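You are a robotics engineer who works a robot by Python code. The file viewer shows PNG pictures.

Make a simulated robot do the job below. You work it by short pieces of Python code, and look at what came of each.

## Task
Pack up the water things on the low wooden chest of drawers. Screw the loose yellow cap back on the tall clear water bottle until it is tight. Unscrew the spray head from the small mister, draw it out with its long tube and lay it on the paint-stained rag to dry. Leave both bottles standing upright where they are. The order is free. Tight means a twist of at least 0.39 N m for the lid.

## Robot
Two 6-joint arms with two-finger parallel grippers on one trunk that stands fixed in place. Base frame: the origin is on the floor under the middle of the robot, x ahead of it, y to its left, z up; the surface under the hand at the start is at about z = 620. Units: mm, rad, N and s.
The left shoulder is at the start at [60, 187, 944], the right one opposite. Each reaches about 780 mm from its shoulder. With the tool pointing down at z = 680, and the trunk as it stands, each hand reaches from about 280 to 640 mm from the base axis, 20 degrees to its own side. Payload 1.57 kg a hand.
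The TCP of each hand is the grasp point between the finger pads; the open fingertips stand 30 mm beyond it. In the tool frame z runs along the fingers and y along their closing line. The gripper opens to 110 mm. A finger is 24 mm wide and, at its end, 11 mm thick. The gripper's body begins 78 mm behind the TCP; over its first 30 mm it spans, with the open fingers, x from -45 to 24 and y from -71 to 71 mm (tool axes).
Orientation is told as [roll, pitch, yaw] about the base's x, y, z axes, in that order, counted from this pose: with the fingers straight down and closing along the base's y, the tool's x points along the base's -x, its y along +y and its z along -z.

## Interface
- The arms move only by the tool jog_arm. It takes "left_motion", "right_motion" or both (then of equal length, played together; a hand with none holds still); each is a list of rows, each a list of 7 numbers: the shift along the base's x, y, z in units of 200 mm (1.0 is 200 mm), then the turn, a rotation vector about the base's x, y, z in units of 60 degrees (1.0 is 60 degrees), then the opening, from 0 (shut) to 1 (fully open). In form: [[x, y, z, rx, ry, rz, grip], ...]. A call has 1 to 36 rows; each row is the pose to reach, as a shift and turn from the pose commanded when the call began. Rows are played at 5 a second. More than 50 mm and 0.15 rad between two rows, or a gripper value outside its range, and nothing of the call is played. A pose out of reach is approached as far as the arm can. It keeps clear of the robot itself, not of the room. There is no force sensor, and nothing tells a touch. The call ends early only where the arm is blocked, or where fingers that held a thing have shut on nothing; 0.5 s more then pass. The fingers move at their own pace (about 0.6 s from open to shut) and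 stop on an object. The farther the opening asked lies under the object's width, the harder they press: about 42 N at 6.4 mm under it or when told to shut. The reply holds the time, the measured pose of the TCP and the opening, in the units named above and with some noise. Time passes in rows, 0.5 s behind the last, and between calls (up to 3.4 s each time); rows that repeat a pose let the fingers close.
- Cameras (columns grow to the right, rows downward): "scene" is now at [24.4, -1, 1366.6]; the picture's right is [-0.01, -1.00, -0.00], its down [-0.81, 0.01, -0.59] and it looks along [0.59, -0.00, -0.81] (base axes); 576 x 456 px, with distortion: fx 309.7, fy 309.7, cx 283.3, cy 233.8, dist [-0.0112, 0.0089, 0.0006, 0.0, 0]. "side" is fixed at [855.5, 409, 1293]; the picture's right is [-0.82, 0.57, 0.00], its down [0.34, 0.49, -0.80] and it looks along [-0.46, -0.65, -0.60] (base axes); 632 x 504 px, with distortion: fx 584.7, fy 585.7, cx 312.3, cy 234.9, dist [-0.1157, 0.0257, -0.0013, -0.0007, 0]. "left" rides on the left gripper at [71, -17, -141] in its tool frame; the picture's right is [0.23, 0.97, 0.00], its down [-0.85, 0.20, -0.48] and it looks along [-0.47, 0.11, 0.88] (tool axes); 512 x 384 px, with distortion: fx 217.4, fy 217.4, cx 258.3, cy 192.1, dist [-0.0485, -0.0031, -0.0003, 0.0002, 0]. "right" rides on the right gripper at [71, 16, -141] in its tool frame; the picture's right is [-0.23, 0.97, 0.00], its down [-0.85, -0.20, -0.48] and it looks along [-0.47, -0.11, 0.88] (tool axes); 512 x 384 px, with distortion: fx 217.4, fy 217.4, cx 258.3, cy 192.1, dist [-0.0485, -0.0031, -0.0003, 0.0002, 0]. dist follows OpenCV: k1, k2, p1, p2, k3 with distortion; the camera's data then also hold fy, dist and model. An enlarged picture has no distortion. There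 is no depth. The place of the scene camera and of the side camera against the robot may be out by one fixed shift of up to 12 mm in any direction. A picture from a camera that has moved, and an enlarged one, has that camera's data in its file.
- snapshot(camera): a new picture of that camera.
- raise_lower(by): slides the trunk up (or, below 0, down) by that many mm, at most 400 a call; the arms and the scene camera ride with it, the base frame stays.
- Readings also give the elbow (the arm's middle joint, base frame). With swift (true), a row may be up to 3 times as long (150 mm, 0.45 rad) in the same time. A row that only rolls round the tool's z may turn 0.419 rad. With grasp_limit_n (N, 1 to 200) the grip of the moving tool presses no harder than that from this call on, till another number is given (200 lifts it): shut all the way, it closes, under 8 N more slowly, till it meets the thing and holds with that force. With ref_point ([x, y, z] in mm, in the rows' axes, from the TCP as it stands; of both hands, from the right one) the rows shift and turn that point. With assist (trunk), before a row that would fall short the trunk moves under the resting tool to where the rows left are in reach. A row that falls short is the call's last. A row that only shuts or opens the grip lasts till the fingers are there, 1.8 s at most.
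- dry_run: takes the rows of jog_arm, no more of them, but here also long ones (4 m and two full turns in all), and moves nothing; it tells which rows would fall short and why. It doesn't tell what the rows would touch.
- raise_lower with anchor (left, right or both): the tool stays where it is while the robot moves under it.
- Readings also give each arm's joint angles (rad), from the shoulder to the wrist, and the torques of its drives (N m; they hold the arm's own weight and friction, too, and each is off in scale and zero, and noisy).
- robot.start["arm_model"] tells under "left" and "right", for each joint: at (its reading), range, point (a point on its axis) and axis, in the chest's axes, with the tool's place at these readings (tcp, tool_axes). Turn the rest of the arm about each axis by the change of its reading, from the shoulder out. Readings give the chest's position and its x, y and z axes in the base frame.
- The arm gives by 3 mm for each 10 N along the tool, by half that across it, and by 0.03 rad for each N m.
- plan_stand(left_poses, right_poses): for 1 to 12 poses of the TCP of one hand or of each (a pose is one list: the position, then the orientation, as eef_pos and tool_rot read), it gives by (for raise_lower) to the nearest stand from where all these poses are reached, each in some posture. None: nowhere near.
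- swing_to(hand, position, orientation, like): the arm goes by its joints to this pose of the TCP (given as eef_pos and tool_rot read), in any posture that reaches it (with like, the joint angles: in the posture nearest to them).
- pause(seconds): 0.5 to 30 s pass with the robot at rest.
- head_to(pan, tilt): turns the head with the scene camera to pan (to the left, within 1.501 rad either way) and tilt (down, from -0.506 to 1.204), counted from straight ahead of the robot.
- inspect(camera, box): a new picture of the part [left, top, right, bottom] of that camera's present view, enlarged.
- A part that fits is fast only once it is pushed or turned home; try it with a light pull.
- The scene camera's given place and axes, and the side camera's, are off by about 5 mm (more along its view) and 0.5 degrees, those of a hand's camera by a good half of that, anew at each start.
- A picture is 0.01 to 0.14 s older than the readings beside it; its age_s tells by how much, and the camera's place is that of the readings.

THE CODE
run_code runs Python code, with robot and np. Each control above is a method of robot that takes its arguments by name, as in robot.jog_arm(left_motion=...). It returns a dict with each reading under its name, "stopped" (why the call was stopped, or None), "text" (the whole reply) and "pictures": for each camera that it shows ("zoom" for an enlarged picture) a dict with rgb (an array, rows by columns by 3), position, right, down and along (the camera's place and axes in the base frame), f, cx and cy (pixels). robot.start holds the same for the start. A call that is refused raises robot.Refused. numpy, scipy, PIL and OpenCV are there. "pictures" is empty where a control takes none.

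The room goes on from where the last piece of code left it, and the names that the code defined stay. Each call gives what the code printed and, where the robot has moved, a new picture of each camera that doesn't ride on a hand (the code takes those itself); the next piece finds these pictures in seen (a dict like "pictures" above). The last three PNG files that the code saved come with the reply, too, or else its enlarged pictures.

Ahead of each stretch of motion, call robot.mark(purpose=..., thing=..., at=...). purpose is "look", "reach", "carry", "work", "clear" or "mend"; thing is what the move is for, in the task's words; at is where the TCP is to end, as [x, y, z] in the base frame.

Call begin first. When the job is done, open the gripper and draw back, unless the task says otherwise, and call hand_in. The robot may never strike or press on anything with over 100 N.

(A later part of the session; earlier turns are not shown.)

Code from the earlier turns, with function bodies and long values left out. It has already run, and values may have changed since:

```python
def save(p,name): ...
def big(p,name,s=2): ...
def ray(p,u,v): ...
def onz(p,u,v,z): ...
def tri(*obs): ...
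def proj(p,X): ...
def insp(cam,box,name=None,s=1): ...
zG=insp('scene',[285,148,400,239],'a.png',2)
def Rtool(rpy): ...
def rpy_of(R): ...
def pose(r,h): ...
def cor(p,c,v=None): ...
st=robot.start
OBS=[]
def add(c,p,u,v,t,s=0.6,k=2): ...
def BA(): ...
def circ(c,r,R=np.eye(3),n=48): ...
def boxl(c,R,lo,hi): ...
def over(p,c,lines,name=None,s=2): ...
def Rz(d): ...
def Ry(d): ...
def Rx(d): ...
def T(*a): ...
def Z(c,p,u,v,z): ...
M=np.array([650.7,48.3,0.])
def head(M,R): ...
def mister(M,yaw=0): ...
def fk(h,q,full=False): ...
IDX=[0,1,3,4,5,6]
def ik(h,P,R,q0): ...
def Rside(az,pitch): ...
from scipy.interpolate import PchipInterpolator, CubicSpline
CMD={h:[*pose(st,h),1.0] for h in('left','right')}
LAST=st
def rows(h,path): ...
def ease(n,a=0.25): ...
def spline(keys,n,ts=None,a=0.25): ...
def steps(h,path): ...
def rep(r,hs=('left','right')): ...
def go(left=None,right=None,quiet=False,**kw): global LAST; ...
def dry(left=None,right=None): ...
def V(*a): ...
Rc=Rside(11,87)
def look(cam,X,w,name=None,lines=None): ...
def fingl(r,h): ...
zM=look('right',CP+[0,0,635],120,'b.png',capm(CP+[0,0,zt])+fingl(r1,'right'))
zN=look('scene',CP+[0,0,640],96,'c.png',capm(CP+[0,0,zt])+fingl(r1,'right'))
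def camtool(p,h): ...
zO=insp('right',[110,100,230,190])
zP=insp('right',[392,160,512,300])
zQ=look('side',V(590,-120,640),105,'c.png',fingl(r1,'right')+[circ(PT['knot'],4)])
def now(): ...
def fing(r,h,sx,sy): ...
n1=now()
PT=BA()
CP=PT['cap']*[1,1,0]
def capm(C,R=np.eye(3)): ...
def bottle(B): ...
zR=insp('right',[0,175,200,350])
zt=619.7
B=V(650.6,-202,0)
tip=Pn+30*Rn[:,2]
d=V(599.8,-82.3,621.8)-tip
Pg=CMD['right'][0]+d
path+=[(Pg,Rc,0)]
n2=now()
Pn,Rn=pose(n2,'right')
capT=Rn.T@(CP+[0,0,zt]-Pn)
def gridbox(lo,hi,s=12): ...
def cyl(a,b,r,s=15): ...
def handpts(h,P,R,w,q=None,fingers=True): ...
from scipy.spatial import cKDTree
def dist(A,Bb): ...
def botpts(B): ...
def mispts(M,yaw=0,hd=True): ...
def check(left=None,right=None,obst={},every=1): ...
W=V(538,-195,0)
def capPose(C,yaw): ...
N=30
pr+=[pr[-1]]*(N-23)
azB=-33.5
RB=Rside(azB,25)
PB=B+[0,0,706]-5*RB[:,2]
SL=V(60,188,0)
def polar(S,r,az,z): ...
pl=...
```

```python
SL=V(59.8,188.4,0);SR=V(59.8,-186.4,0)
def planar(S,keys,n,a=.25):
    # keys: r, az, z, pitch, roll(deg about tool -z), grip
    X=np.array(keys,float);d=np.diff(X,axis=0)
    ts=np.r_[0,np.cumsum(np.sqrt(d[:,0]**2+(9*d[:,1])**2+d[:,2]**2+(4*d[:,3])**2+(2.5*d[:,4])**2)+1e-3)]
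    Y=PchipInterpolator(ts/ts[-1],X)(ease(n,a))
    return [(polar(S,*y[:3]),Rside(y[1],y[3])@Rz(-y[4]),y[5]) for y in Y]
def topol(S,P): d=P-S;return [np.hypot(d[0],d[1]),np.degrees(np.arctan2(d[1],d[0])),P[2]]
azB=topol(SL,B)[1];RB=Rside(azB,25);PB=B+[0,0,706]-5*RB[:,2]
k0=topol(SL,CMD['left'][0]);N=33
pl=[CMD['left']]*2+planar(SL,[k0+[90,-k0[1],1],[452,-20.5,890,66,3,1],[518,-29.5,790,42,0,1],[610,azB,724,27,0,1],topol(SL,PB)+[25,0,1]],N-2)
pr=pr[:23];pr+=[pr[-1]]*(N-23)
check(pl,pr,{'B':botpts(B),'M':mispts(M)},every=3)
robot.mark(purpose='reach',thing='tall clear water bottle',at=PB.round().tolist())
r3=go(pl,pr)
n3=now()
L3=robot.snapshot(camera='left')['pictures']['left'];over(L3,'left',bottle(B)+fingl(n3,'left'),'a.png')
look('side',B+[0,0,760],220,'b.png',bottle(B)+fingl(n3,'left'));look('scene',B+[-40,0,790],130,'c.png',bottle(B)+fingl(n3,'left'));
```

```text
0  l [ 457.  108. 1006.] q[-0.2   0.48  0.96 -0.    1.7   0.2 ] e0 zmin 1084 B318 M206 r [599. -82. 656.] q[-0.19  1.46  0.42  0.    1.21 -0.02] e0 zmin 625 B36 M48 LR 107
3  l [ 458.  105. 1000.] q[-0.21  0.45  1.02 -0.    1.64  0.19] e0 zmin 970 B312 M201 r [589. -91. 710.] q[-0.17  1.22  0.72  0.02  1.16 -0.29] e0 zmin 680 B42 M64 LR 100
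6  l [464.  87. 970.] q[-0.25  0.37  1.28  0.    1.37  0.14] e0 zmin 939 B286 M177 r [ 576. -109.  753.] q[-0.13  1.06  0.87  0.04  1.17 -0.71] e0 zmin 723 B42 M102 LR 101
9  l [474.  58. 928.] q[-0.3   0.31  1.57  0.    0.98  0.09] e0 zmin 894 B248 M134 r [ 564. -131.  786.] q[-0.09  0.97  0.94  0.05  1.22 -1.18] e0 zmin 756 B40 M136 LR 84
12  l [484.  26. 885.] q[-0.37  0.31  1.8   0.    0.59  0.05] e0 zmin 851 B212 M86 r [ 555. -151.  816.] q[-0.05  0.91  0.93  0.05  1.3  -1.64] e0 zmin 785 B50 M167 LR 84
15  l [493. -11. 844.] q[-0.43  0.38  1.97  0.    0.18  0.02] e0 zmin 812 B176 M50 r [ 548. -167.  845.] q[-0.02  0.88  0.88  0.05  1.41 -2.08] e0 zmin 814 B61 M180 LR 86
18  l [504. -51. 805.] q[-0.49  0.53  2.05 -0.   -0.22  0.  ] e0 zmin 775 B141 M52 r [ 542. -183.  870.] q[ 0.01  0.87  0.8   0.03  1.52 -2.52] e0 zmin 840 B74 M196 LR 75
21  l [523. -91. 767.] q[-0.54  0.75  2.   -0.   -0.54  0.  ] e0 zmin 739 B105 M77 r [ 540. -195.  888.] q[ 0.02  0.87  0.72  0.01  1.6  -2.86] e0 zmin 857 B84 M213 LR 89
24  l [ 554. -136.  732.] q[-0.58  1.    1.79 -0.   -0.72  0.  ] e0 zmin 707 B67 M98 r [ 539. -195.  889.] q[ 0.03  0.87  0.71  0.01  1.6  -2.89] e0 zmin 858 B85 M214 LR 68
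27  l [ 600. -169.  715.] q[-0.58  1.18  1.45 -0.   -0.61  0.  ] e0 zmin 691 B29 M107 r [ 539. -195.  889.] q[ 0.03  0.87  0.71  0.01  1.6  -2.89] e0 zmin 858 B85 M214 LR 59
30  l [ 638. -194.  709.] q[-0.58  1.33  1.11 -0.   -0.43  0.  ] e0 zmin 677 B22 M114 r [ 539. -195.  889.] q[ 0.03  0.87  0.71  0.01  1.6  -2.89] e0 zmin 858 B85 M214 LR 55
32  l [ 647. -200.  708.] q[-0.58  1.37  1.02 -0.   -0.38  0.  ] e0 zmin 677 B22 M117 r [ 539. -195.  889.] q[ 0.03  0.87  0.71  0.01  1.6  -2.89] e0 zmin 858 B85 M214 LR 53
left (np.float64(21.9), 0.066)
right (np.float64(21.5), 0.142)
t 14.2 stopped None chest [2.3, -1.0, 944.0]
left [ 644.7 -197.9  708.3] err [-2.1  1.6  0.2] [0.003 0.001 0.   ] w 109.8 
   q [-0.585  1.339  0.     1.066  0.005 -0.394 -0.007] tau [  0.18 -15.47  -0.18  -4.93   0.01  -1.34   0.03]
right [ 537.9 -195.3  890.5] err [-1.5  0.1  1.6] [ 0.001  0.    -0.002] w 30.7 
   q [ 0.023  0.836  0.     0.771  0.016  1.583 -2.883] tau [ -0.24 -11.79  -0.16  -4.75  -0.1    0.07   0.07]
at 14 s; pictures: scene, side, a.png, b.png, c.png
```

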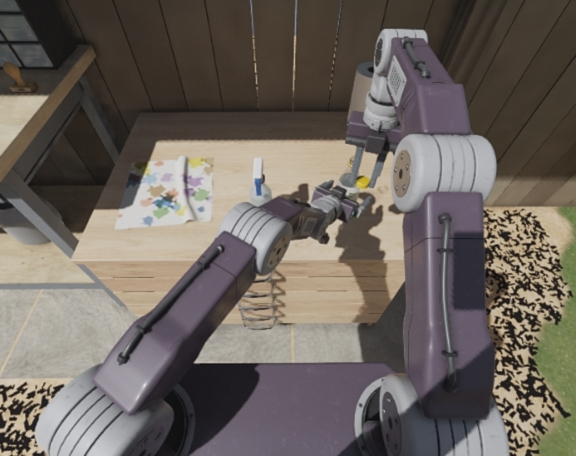

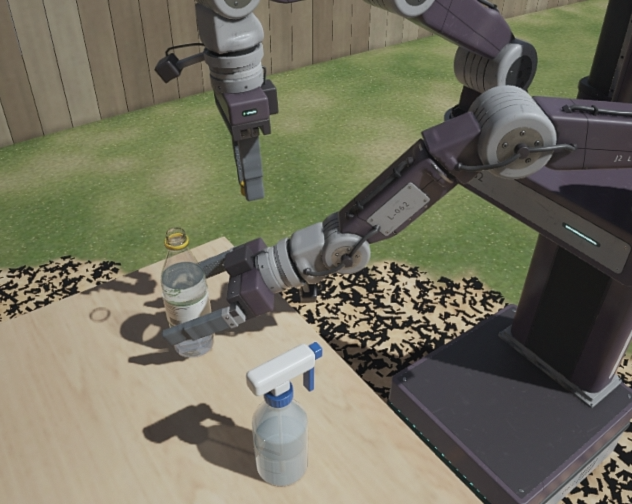

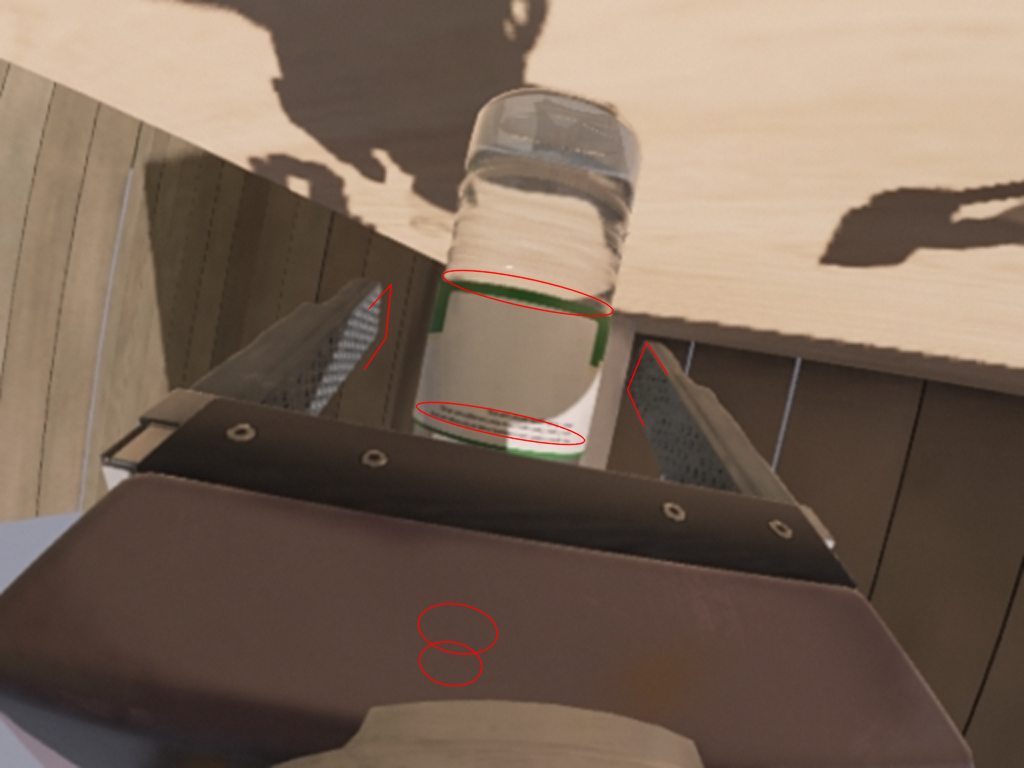

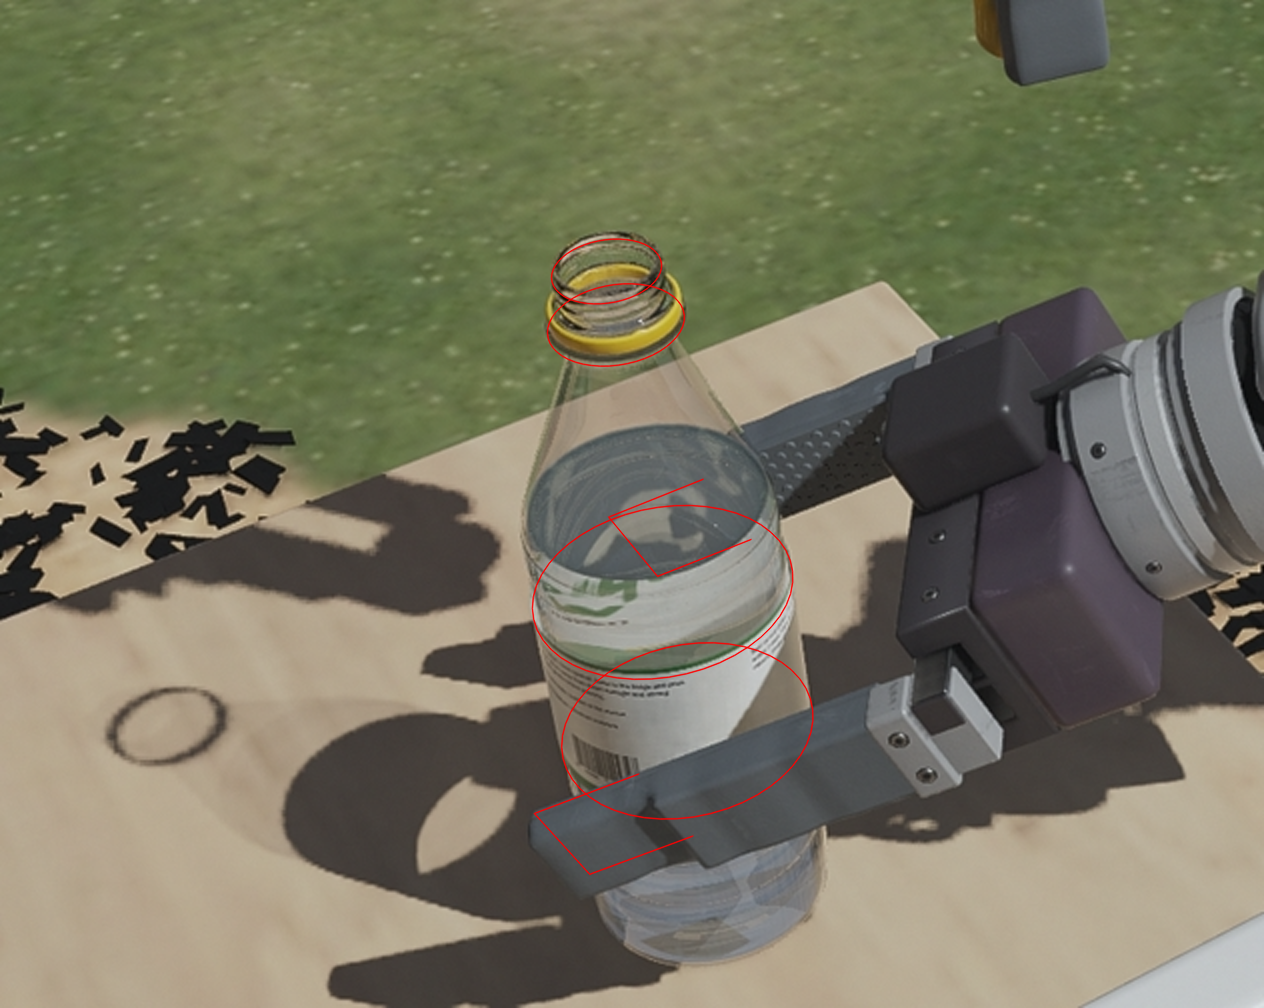

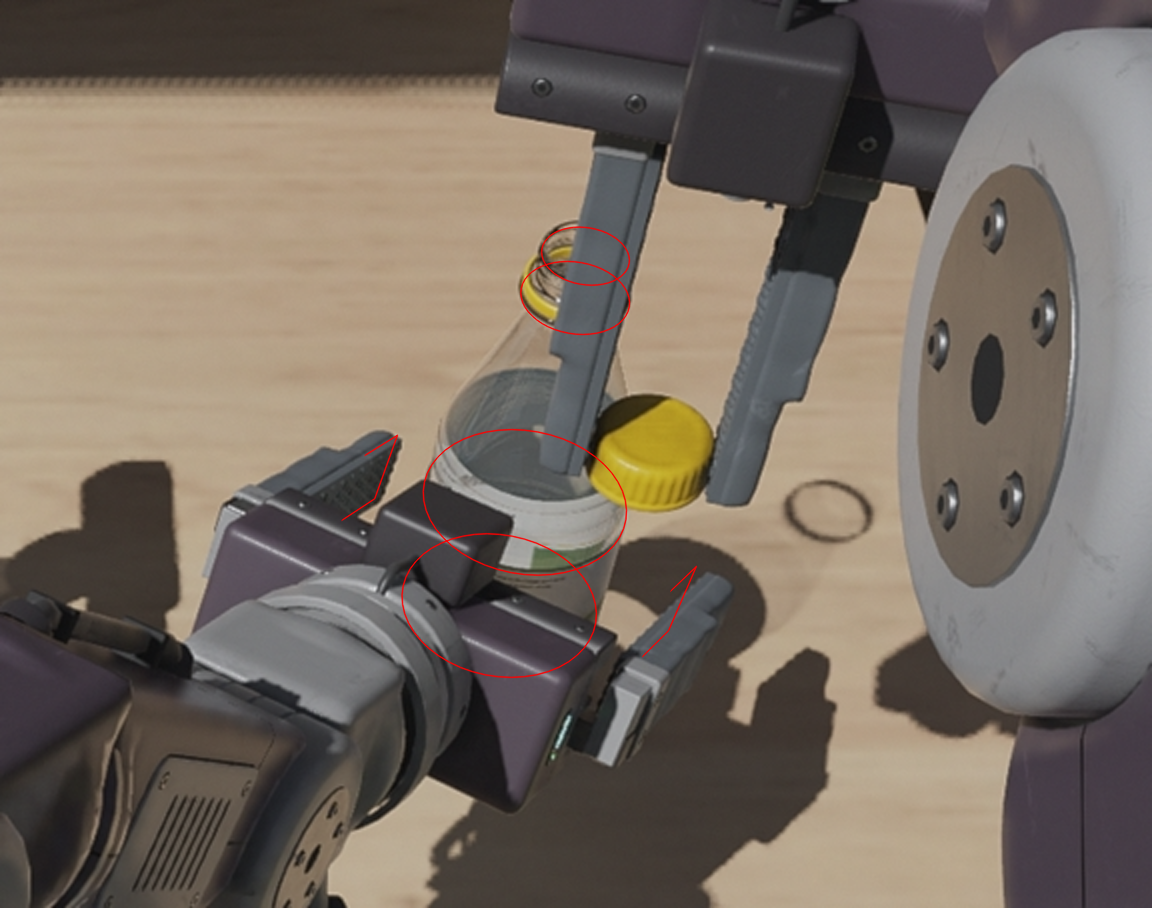

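```python
r4=go(left=[(PB,RB,0)],grasp_limit_n=32)
print(r4['left_width'])
if 58<r4['left_width']<70:
    PW=PB+W-B+V(-.5,0,0)
    pl=spline([CMD['left'],(PB+[-5,0,6],RB,0),((PB+PW)/2+[0,0,9],RB,0),(PW+[5,0,6],RB,0),(PW+[0,0,-.3],RB,0)],12,ts=[0,1,3,5,6],a=.4)
    check(pl,None,{'M':mispts(M)},every=3)
    robot.mark(purpose='carry',thing='tall clear water bottle',at=PW.round().tolist())
    r5=go(left=pl)
    n5=now()
    def bottle(B): return [circ(B+[0,0,z],r) for z,r in [(683,32.5),(733,32.5),(832.7,12.7),(817,16)]]
    Pn,Rn=pose(n5,'right');Cn=Pn+Rn@capT;print(Cn)
    zU=look('side',W+[0,0,845],105,'a.png',bottle(W)+capm(Cn)+fingl(n5,'right'))
    zV=look('scene',W+[0,0,845],80,'b.png',bottle(W)+capm(Cn)+fingl(n5,'right'))
    zW=look('right',W+[0,0,845],85,'c.png',bottle(W)+capm(Cn)+fingl(n5,'right'))
```

```text
t 16.4 stopped None chest [2.3, -0.9, 944.0]
left [ 645.7 -199.   707.4] err [-1.1  0.5 -0.7] [-0.     0.003  0.   ] w 61.0 
   q [-0.583  1.34   0.     1.061  0.002 -0.394  0.   ] tau [ -1.06 -14.56  -0.17  -4.92  -0.01  -1.14  -0.01]
right [ 537.8 -195.3  890.5] err [-1.6  0.1  1.6] [ 0.001  0.    -0.002] w 30.7 
   q [ 0.023  0.836  0.     0.773  0.016  1.583 -2.883] tau [ -0.12 -12.2   -0.49  -4.59   0.03   0.07   0.02]
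61.0
0  l [ 647. -200.  709.] q[-0.58  1.36  1.02 -0.   -0.38  0.  ] e0 zmin 678 M117 LR 52
3  l [ 632. -199.  716.] q[-0.6   1.3   1.15  0.03 -0.44 -0.02] e0 zmin 684 M124 LR 47
6  l [ 569. -194.  717.] q[-0.68  1.16  1.52  0.13 -0.67 -0.07] e0 zmin 693 M147 LR 62
9  l [ 535. -193.  711.] q[-0.73  1.12  1.66  0.18 -0.78 -0.07] e0 zmin 688 M165 LR 80
11  l [ 534. -193.  708.] q[-0.73  1.13  1.66  0.18 -0.79 -0.07] e0 zmin 684 M166 LR 83
left (np.float64(21.0), 0.0)
t 19.1 stopped None chest [2.5, -1.2, 944.0]
left [ 532.2 -190.8  707.7] err [-1.5  1.7 -0.1] [0.001 0.005 0.   ] w 60.7 
   q [-0.73   1.115  0.     1.691  0.185 -0.801 -0.066] tau [ -0.51 -16.33  -0.09  -4.54   0.01  -2.25   0.02]
right [ 538.1 -195.5  890.3] err [-1.3 -0.1  1.4] [ 0.003 -0.    -0.002] w 30.7 
   q [ 0.023  0.836  0.     0.771  0.016  1.583 -2.883] tau [  0.08 -12.36  -0.29  -4.67   0.04   0.1    0.05]
[ 537.326 -193.933  857.495]
at 19 s; pictures: scene, side, a.png, b.png, c.png
```

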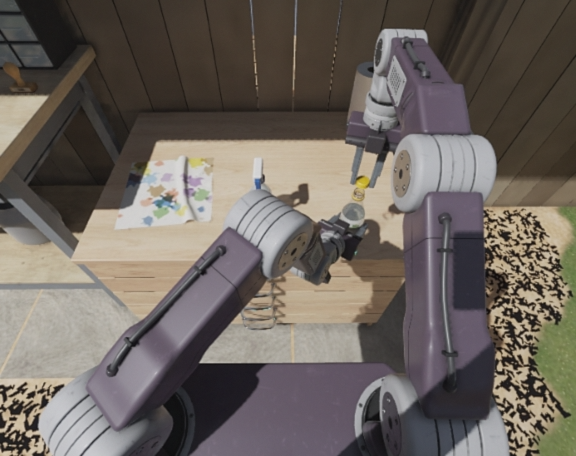

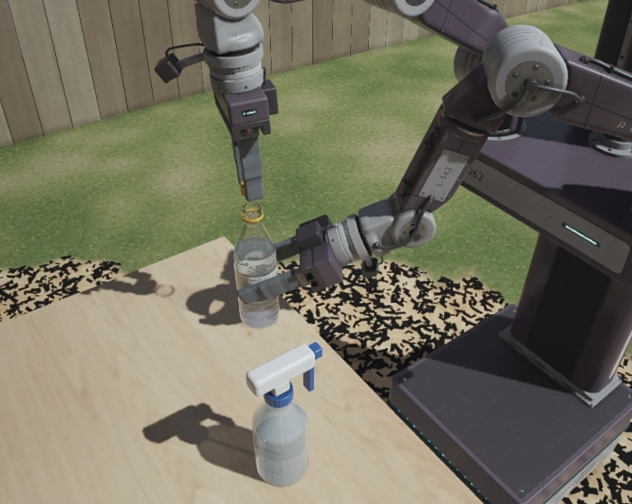

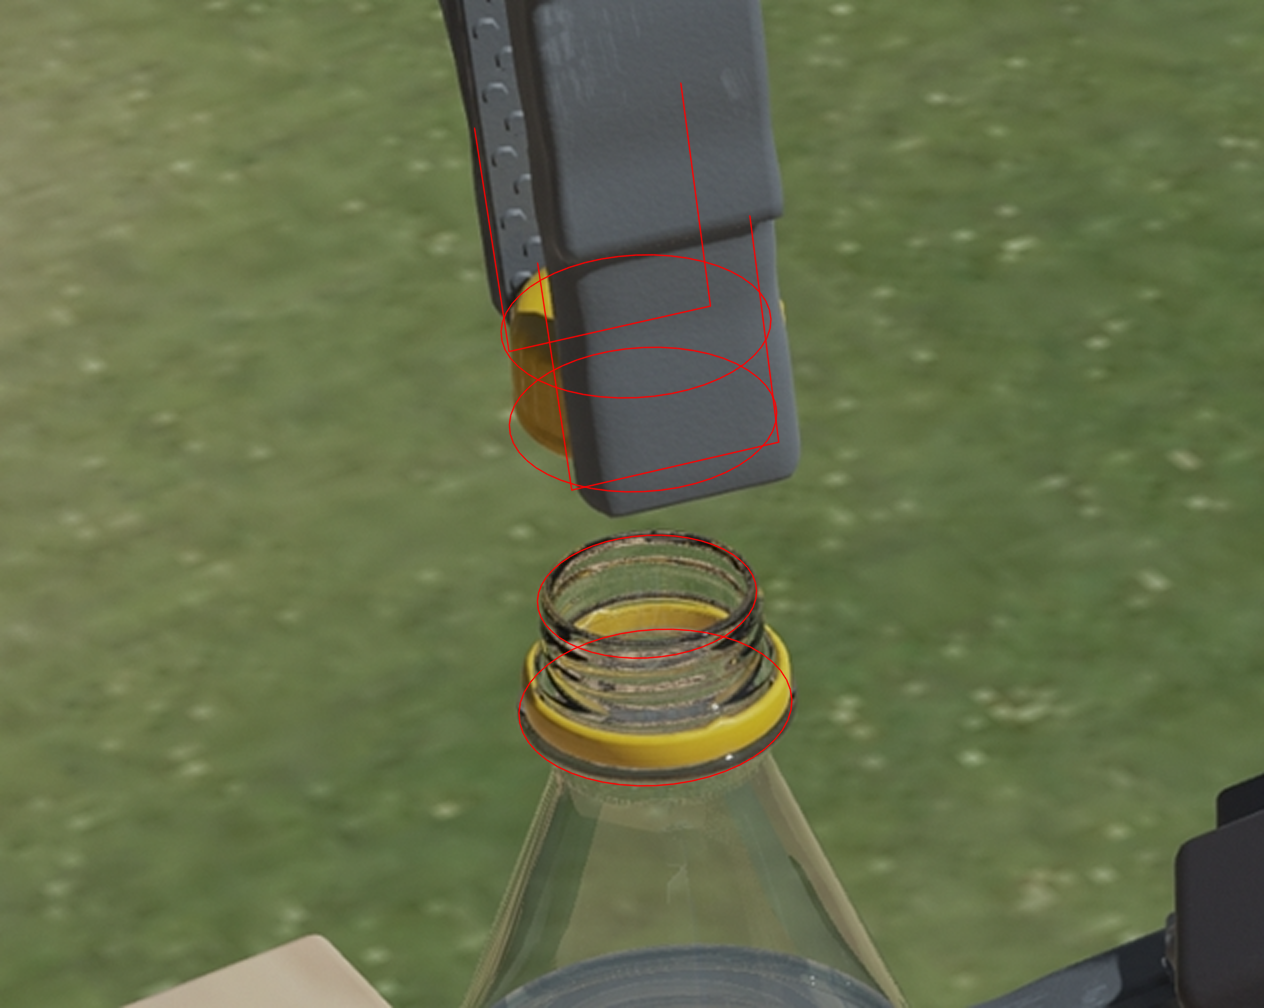

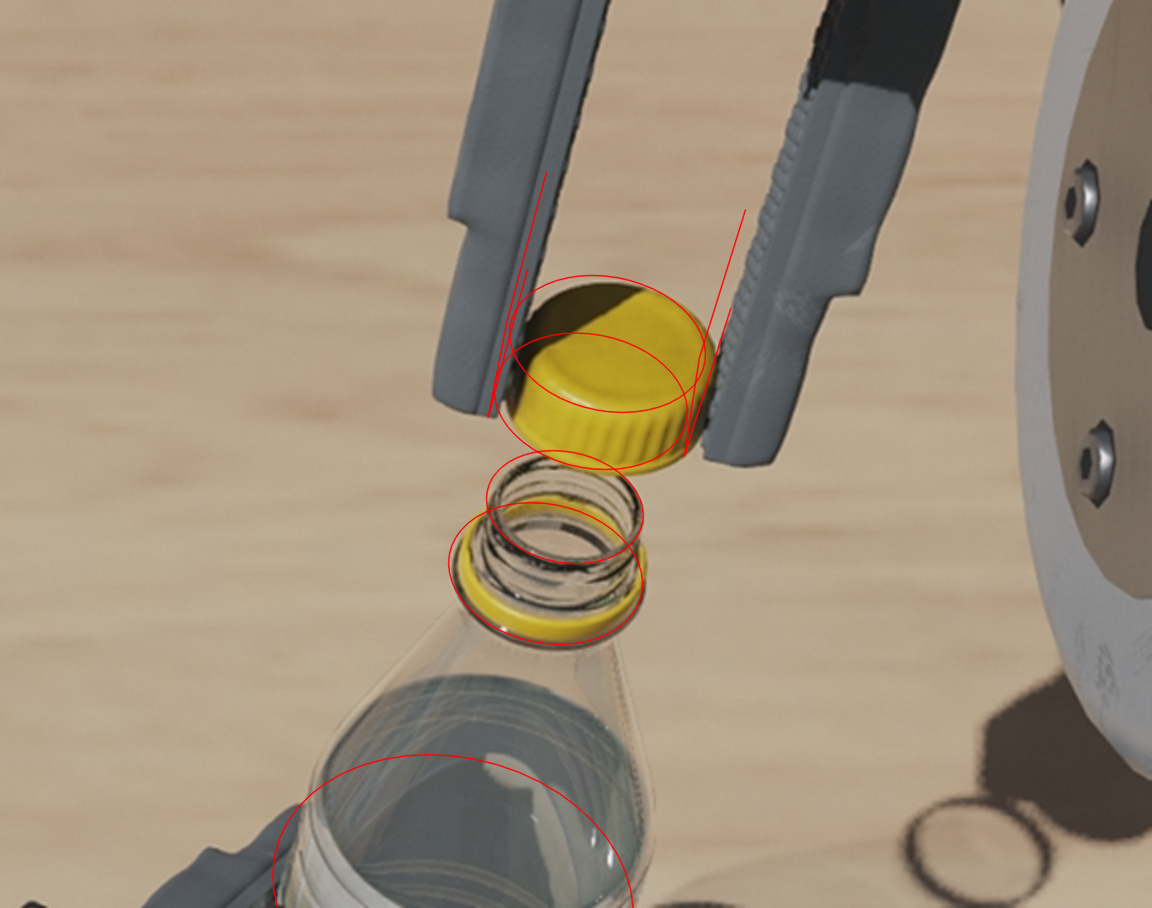

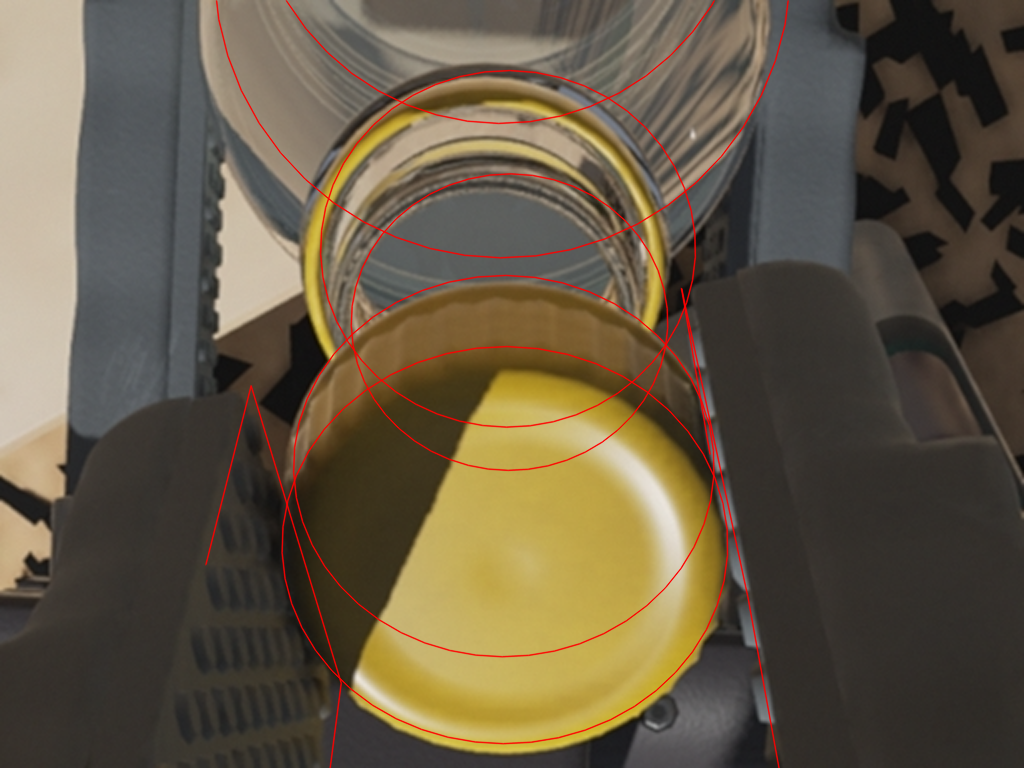

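```python
def shift(X,*obs):
    A=[];b=[]
    for c,p,du,dv in obs:
        q=cor(p,c);J=np.stack([(proj(q,X+e)-proj(q,X))[0]*2 for e in np.eye(3)],1);s=np.linalg.norm(J[0])
        A+=list(J/s);b+=[du/s,dv/s]
    x=np.linalg.lstsq(np.array(A),np.array(b),rcond=None)[0];return x,(np.array(A)@x-b).round(2)
X=W+[0,0,845]
print('cap',shift(X,('scene',zV,12,6),('side',zU,8,-14)))
print('mouth',shift(X,('scene',zV,2,2),('side',zU,2,-4)))
d,res=shift(X,('scene',zV,10,4),('side',zU,6,-10),('right',zW,22,11));print(d,res)
rel=Cn-(W+[0,0,832.7])+d;print('cap-mouth',rel)
over(zU,'side',[circ(W+[0,-.4,z],r) for z,r in[(832.7,12.4),(821.5,15.2),(817.5,16)]],'a.png')
look('side',W+[0,0,720],190,'b.png',[circ(W+[0,-.4,z],r) for z,r in[(832.7,12.4),(733,32),(683,32),(624,31)]]);
look('left',W+[0,0,630],130,'c.png');
```

```text
cap (array([-1.892, -1.493,  0.47 ]), array([-0.06,  0.06, -0.06, -0.06]))
mouth (array([-0.503, -0.276,  0.141]), array([ 0.06, -0.06,  0.06,  0.06]))
[-1.419 -1.155  0.387] [-0.16  0.1  -0.06 -0.14  0.03 -0.06]
cap-mouth [-2.094 -0.089 25.183]
at 19 s; pictures: a.png, b.png, c.png
```

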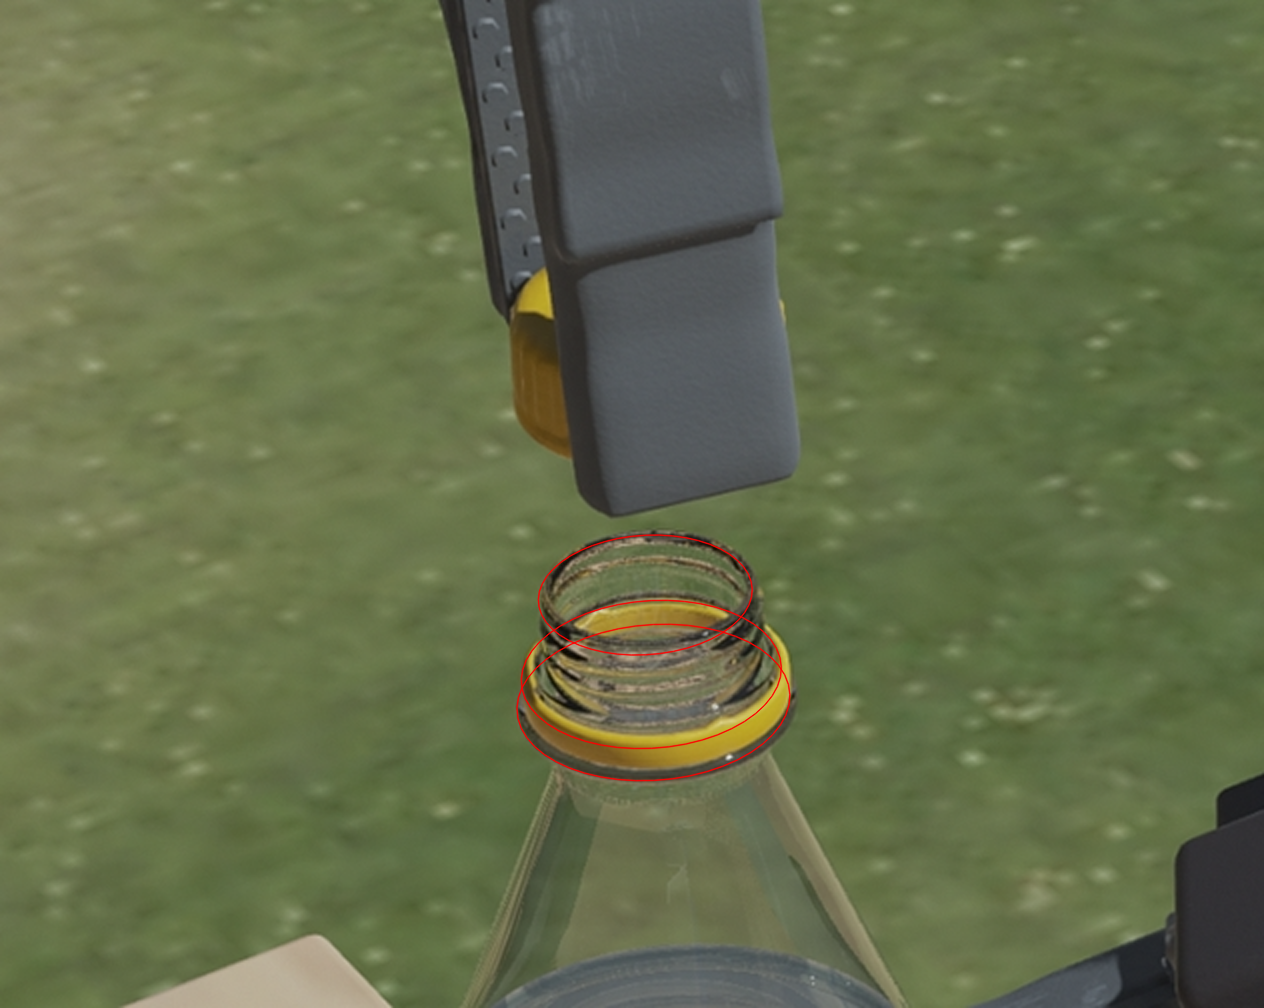

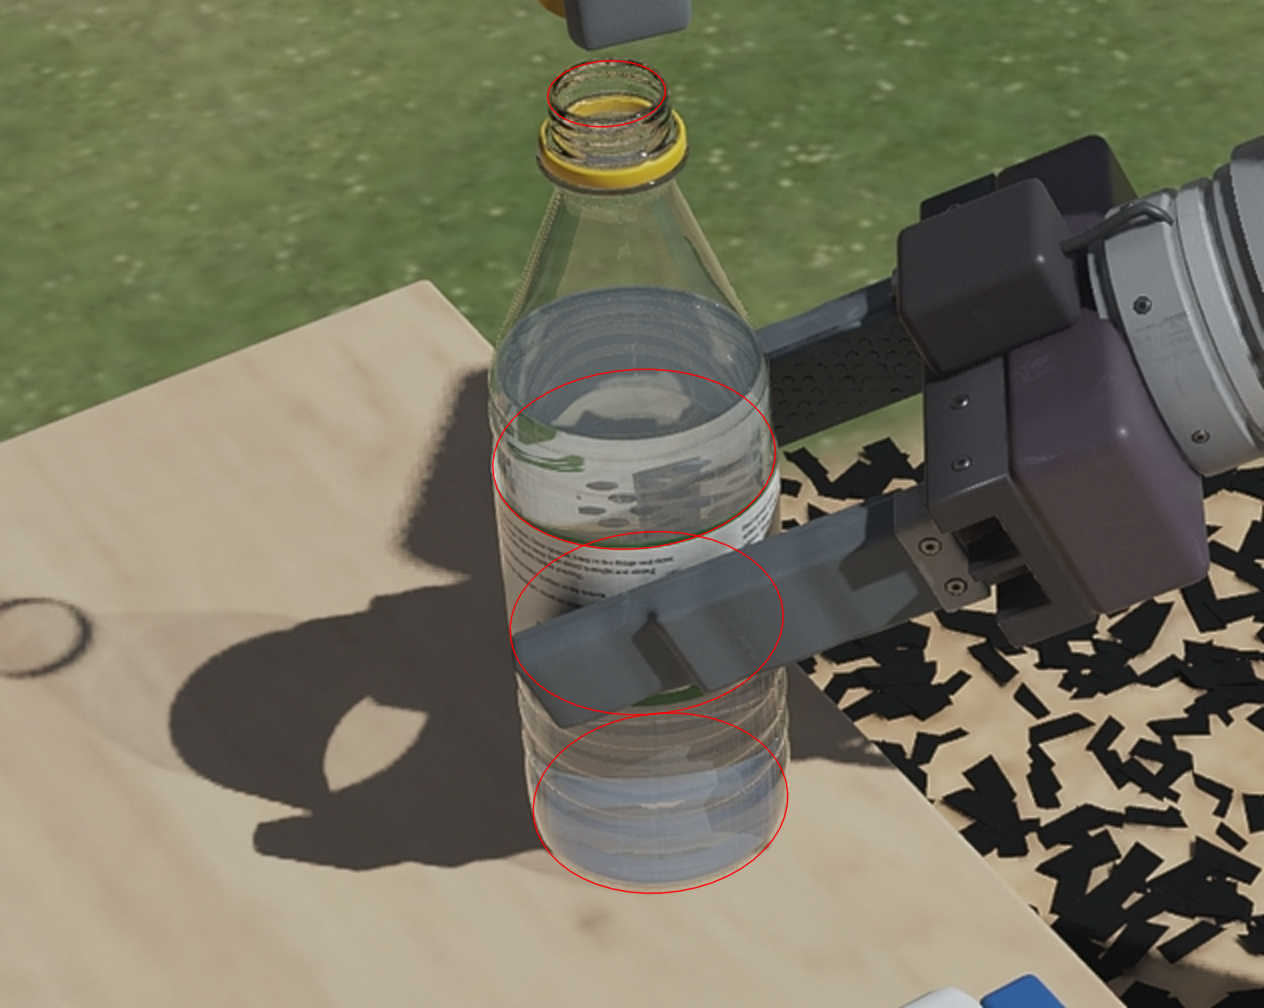

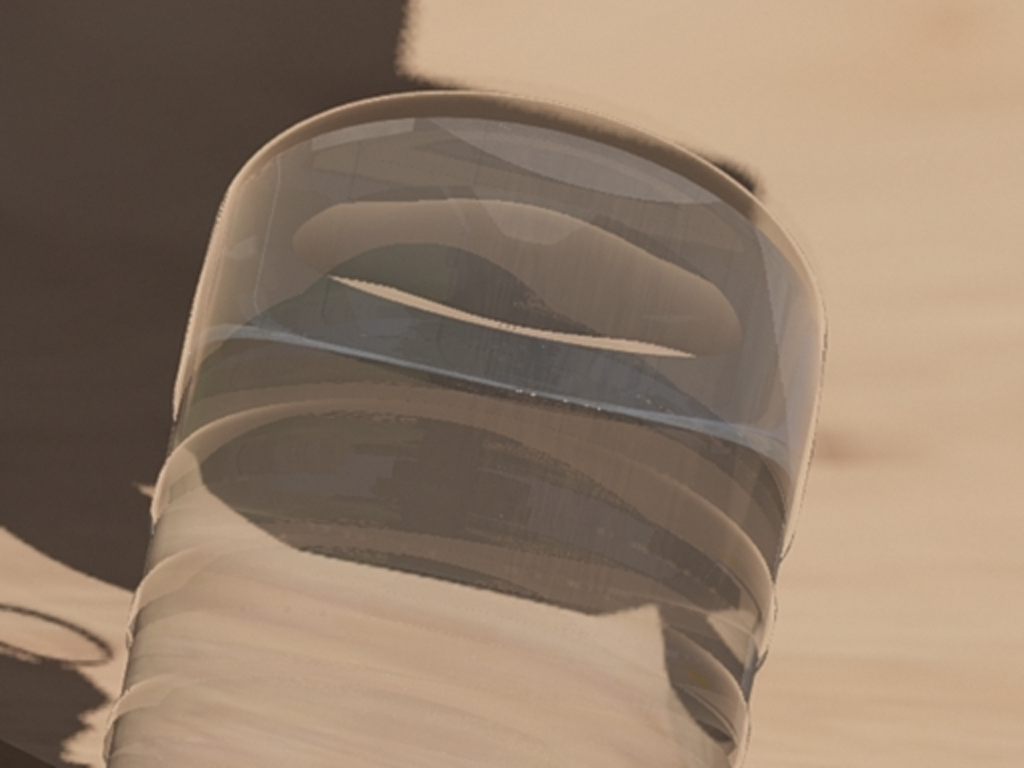

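```python
C0=W+[2.1,0.1,856-25.2-6.5]
pr=spline([CMD['right'],capPose(C0+[0,0,14],164),capPose(C0,164)],8,ts=[0,1,2.2],a=.4)
robot.mark(purpose='carry',thing='yellow cap',at=pr[-1][0].round().tolist())
r6=go(right=pr)
def capviews(zc):
    n=now();Pn,Rn=pose(n,'right');print('cap by reading',Pn+Rn@capT)
    L=[circ(W+[-.5,-.3,817.5],16)]+capm(W+[-.5,-.3,zc])
    return look('side',W+[0,0,835],105,'a.png',L),look('scene',W+[0,0,835],70,'b.png',L),look('right',Pn+Rn@capT,85,'c.png',capm(Pn+Rn@capT))
v6=capviews(826.3)
```

```text
t 21.1 stopped None chest [2.3, -1.1, 944.0]
left [ 532.1 -190.6  707.7] err [-1.6  1.9 -0.1] [-0.     0.006  0.002] w 60.7 
   q [-0.73   1.115  0.     1.691  0.183 -0.801 -0.063] tau [ -0.3  -15.37  -0.18  -5.    -0.33  -2.23  -0.13]
right [ 537.9 -194.3  858.4] err [-3.6  1.   1.2] [ 0.001  0.    -0.002] w 30.7 
   q [ 0.021  0.845  0.     0.881  0.016  1.466 -2.883] tau [ -0.25 -12.7   -0.43  -4.36   0.05  -0.35   0.01]
cap by reading [ 538.504 -191.018  826.464]
at 21 s; pictures: scene, side, a.png, b.png, c.png
```

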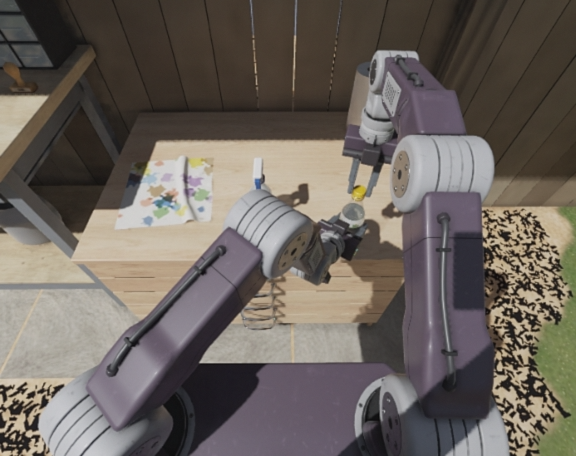

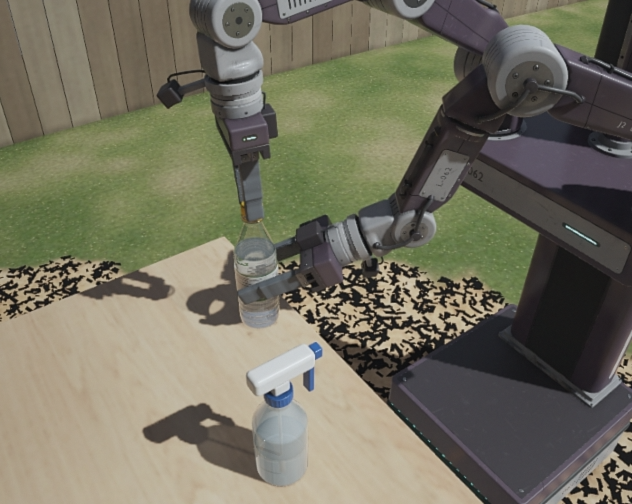

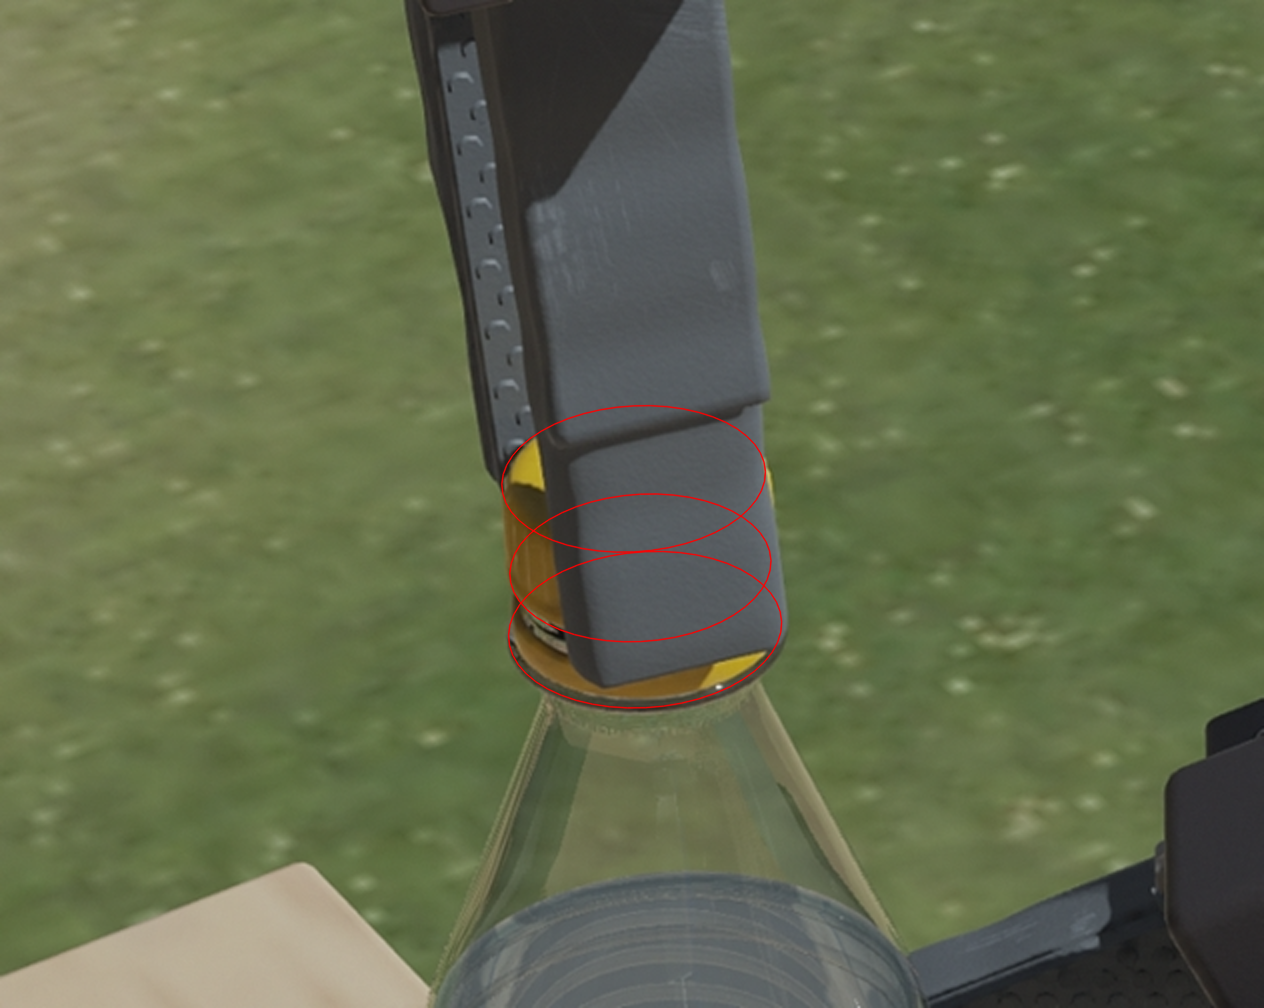

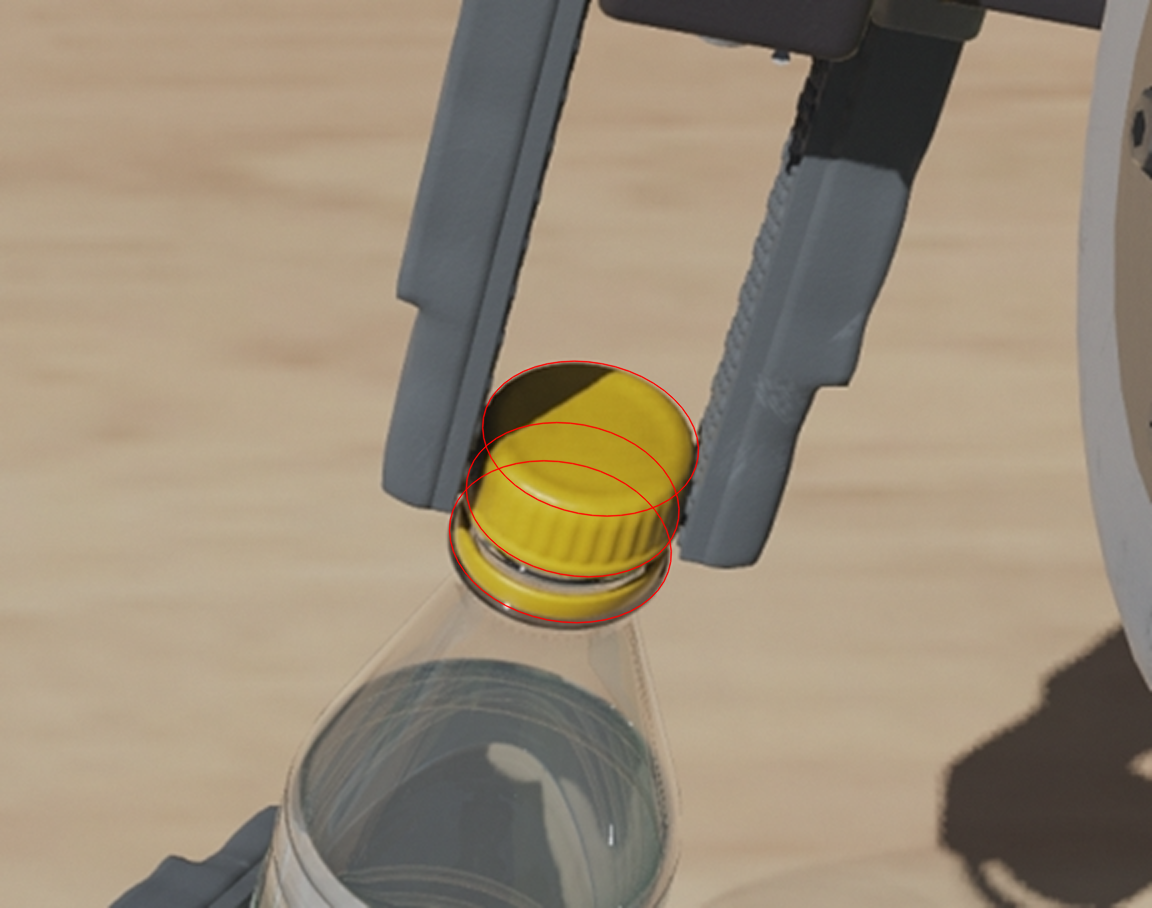

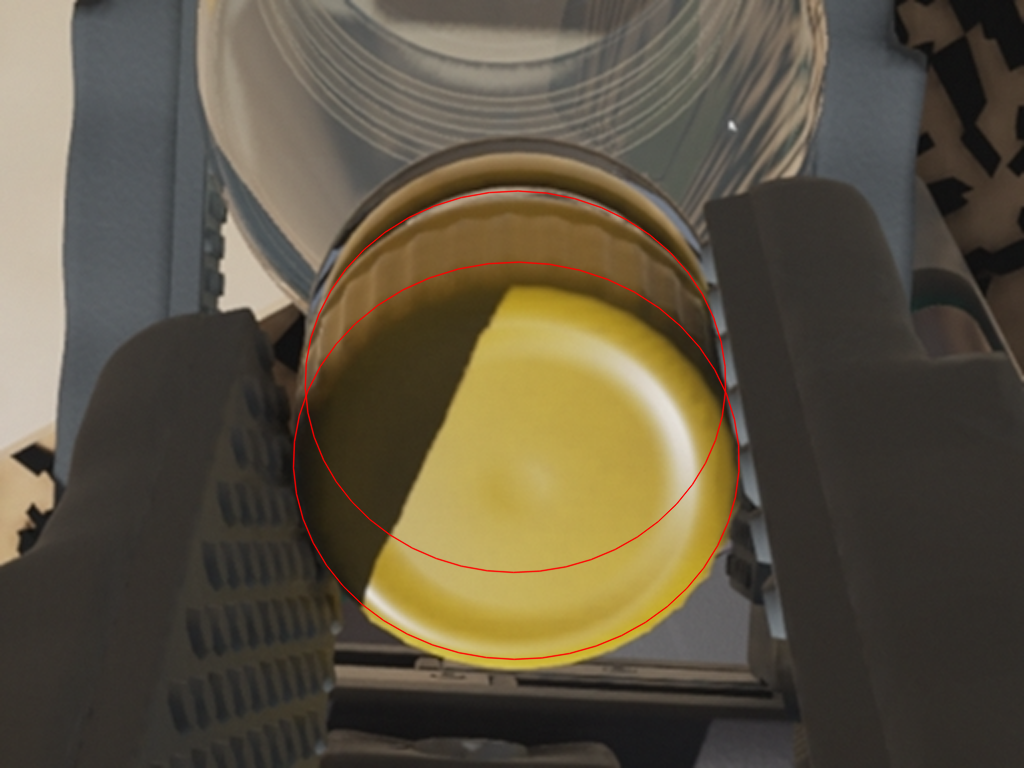

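```python
def screwC(a): # a degrees turned so far
    s=min(1,a/25);return C0+[-.7*s,0,-1.6*s-3.0*a/360]
def screw(a0,a1,n,e=.12): return [capPose(screwC(a),164-a) for a in a0+(a1-a0)*ease(n,e)]
pr=screw(0,240,32);print(steps('right',pr))
robot.mark(purpose='work',thing='yellow cap',at=pr[-1][0].round().tolist())
r7=go(right=pr)
v7=capviews(824)
```

```text
(np.float64(0.7), 0.143)
t 27.7 stopped None chest [2.2, -1.1, 944.0]
left [ 532.1 -191.   707.7] err [-1.6  1.5 -0.1] [0.006 0.005 0.001] w 60.7 
   q [-0.73   1.115  0.     1.689  0.185 -0.798 -0.07 ] tau [  0.2  -15.33  -0.22  -3.97   0.16  -2.23  -0.04]
right [ 534.6 -192.4  856. ] err [-4.4  1.1  2.4] [0.004 0.004 0.002] w 30.7 
   q [-0.016  0.754  0.     1.065 -0.049  1.312  1.353] tau [  0.55 -11.1   -0.46  -3.74  -0.35  -0.45   0.11]
cap by reading [ 536.196 -193.401  823.383]
at 28 s; pictures: scene, side, a.png, b.png, c.png
```

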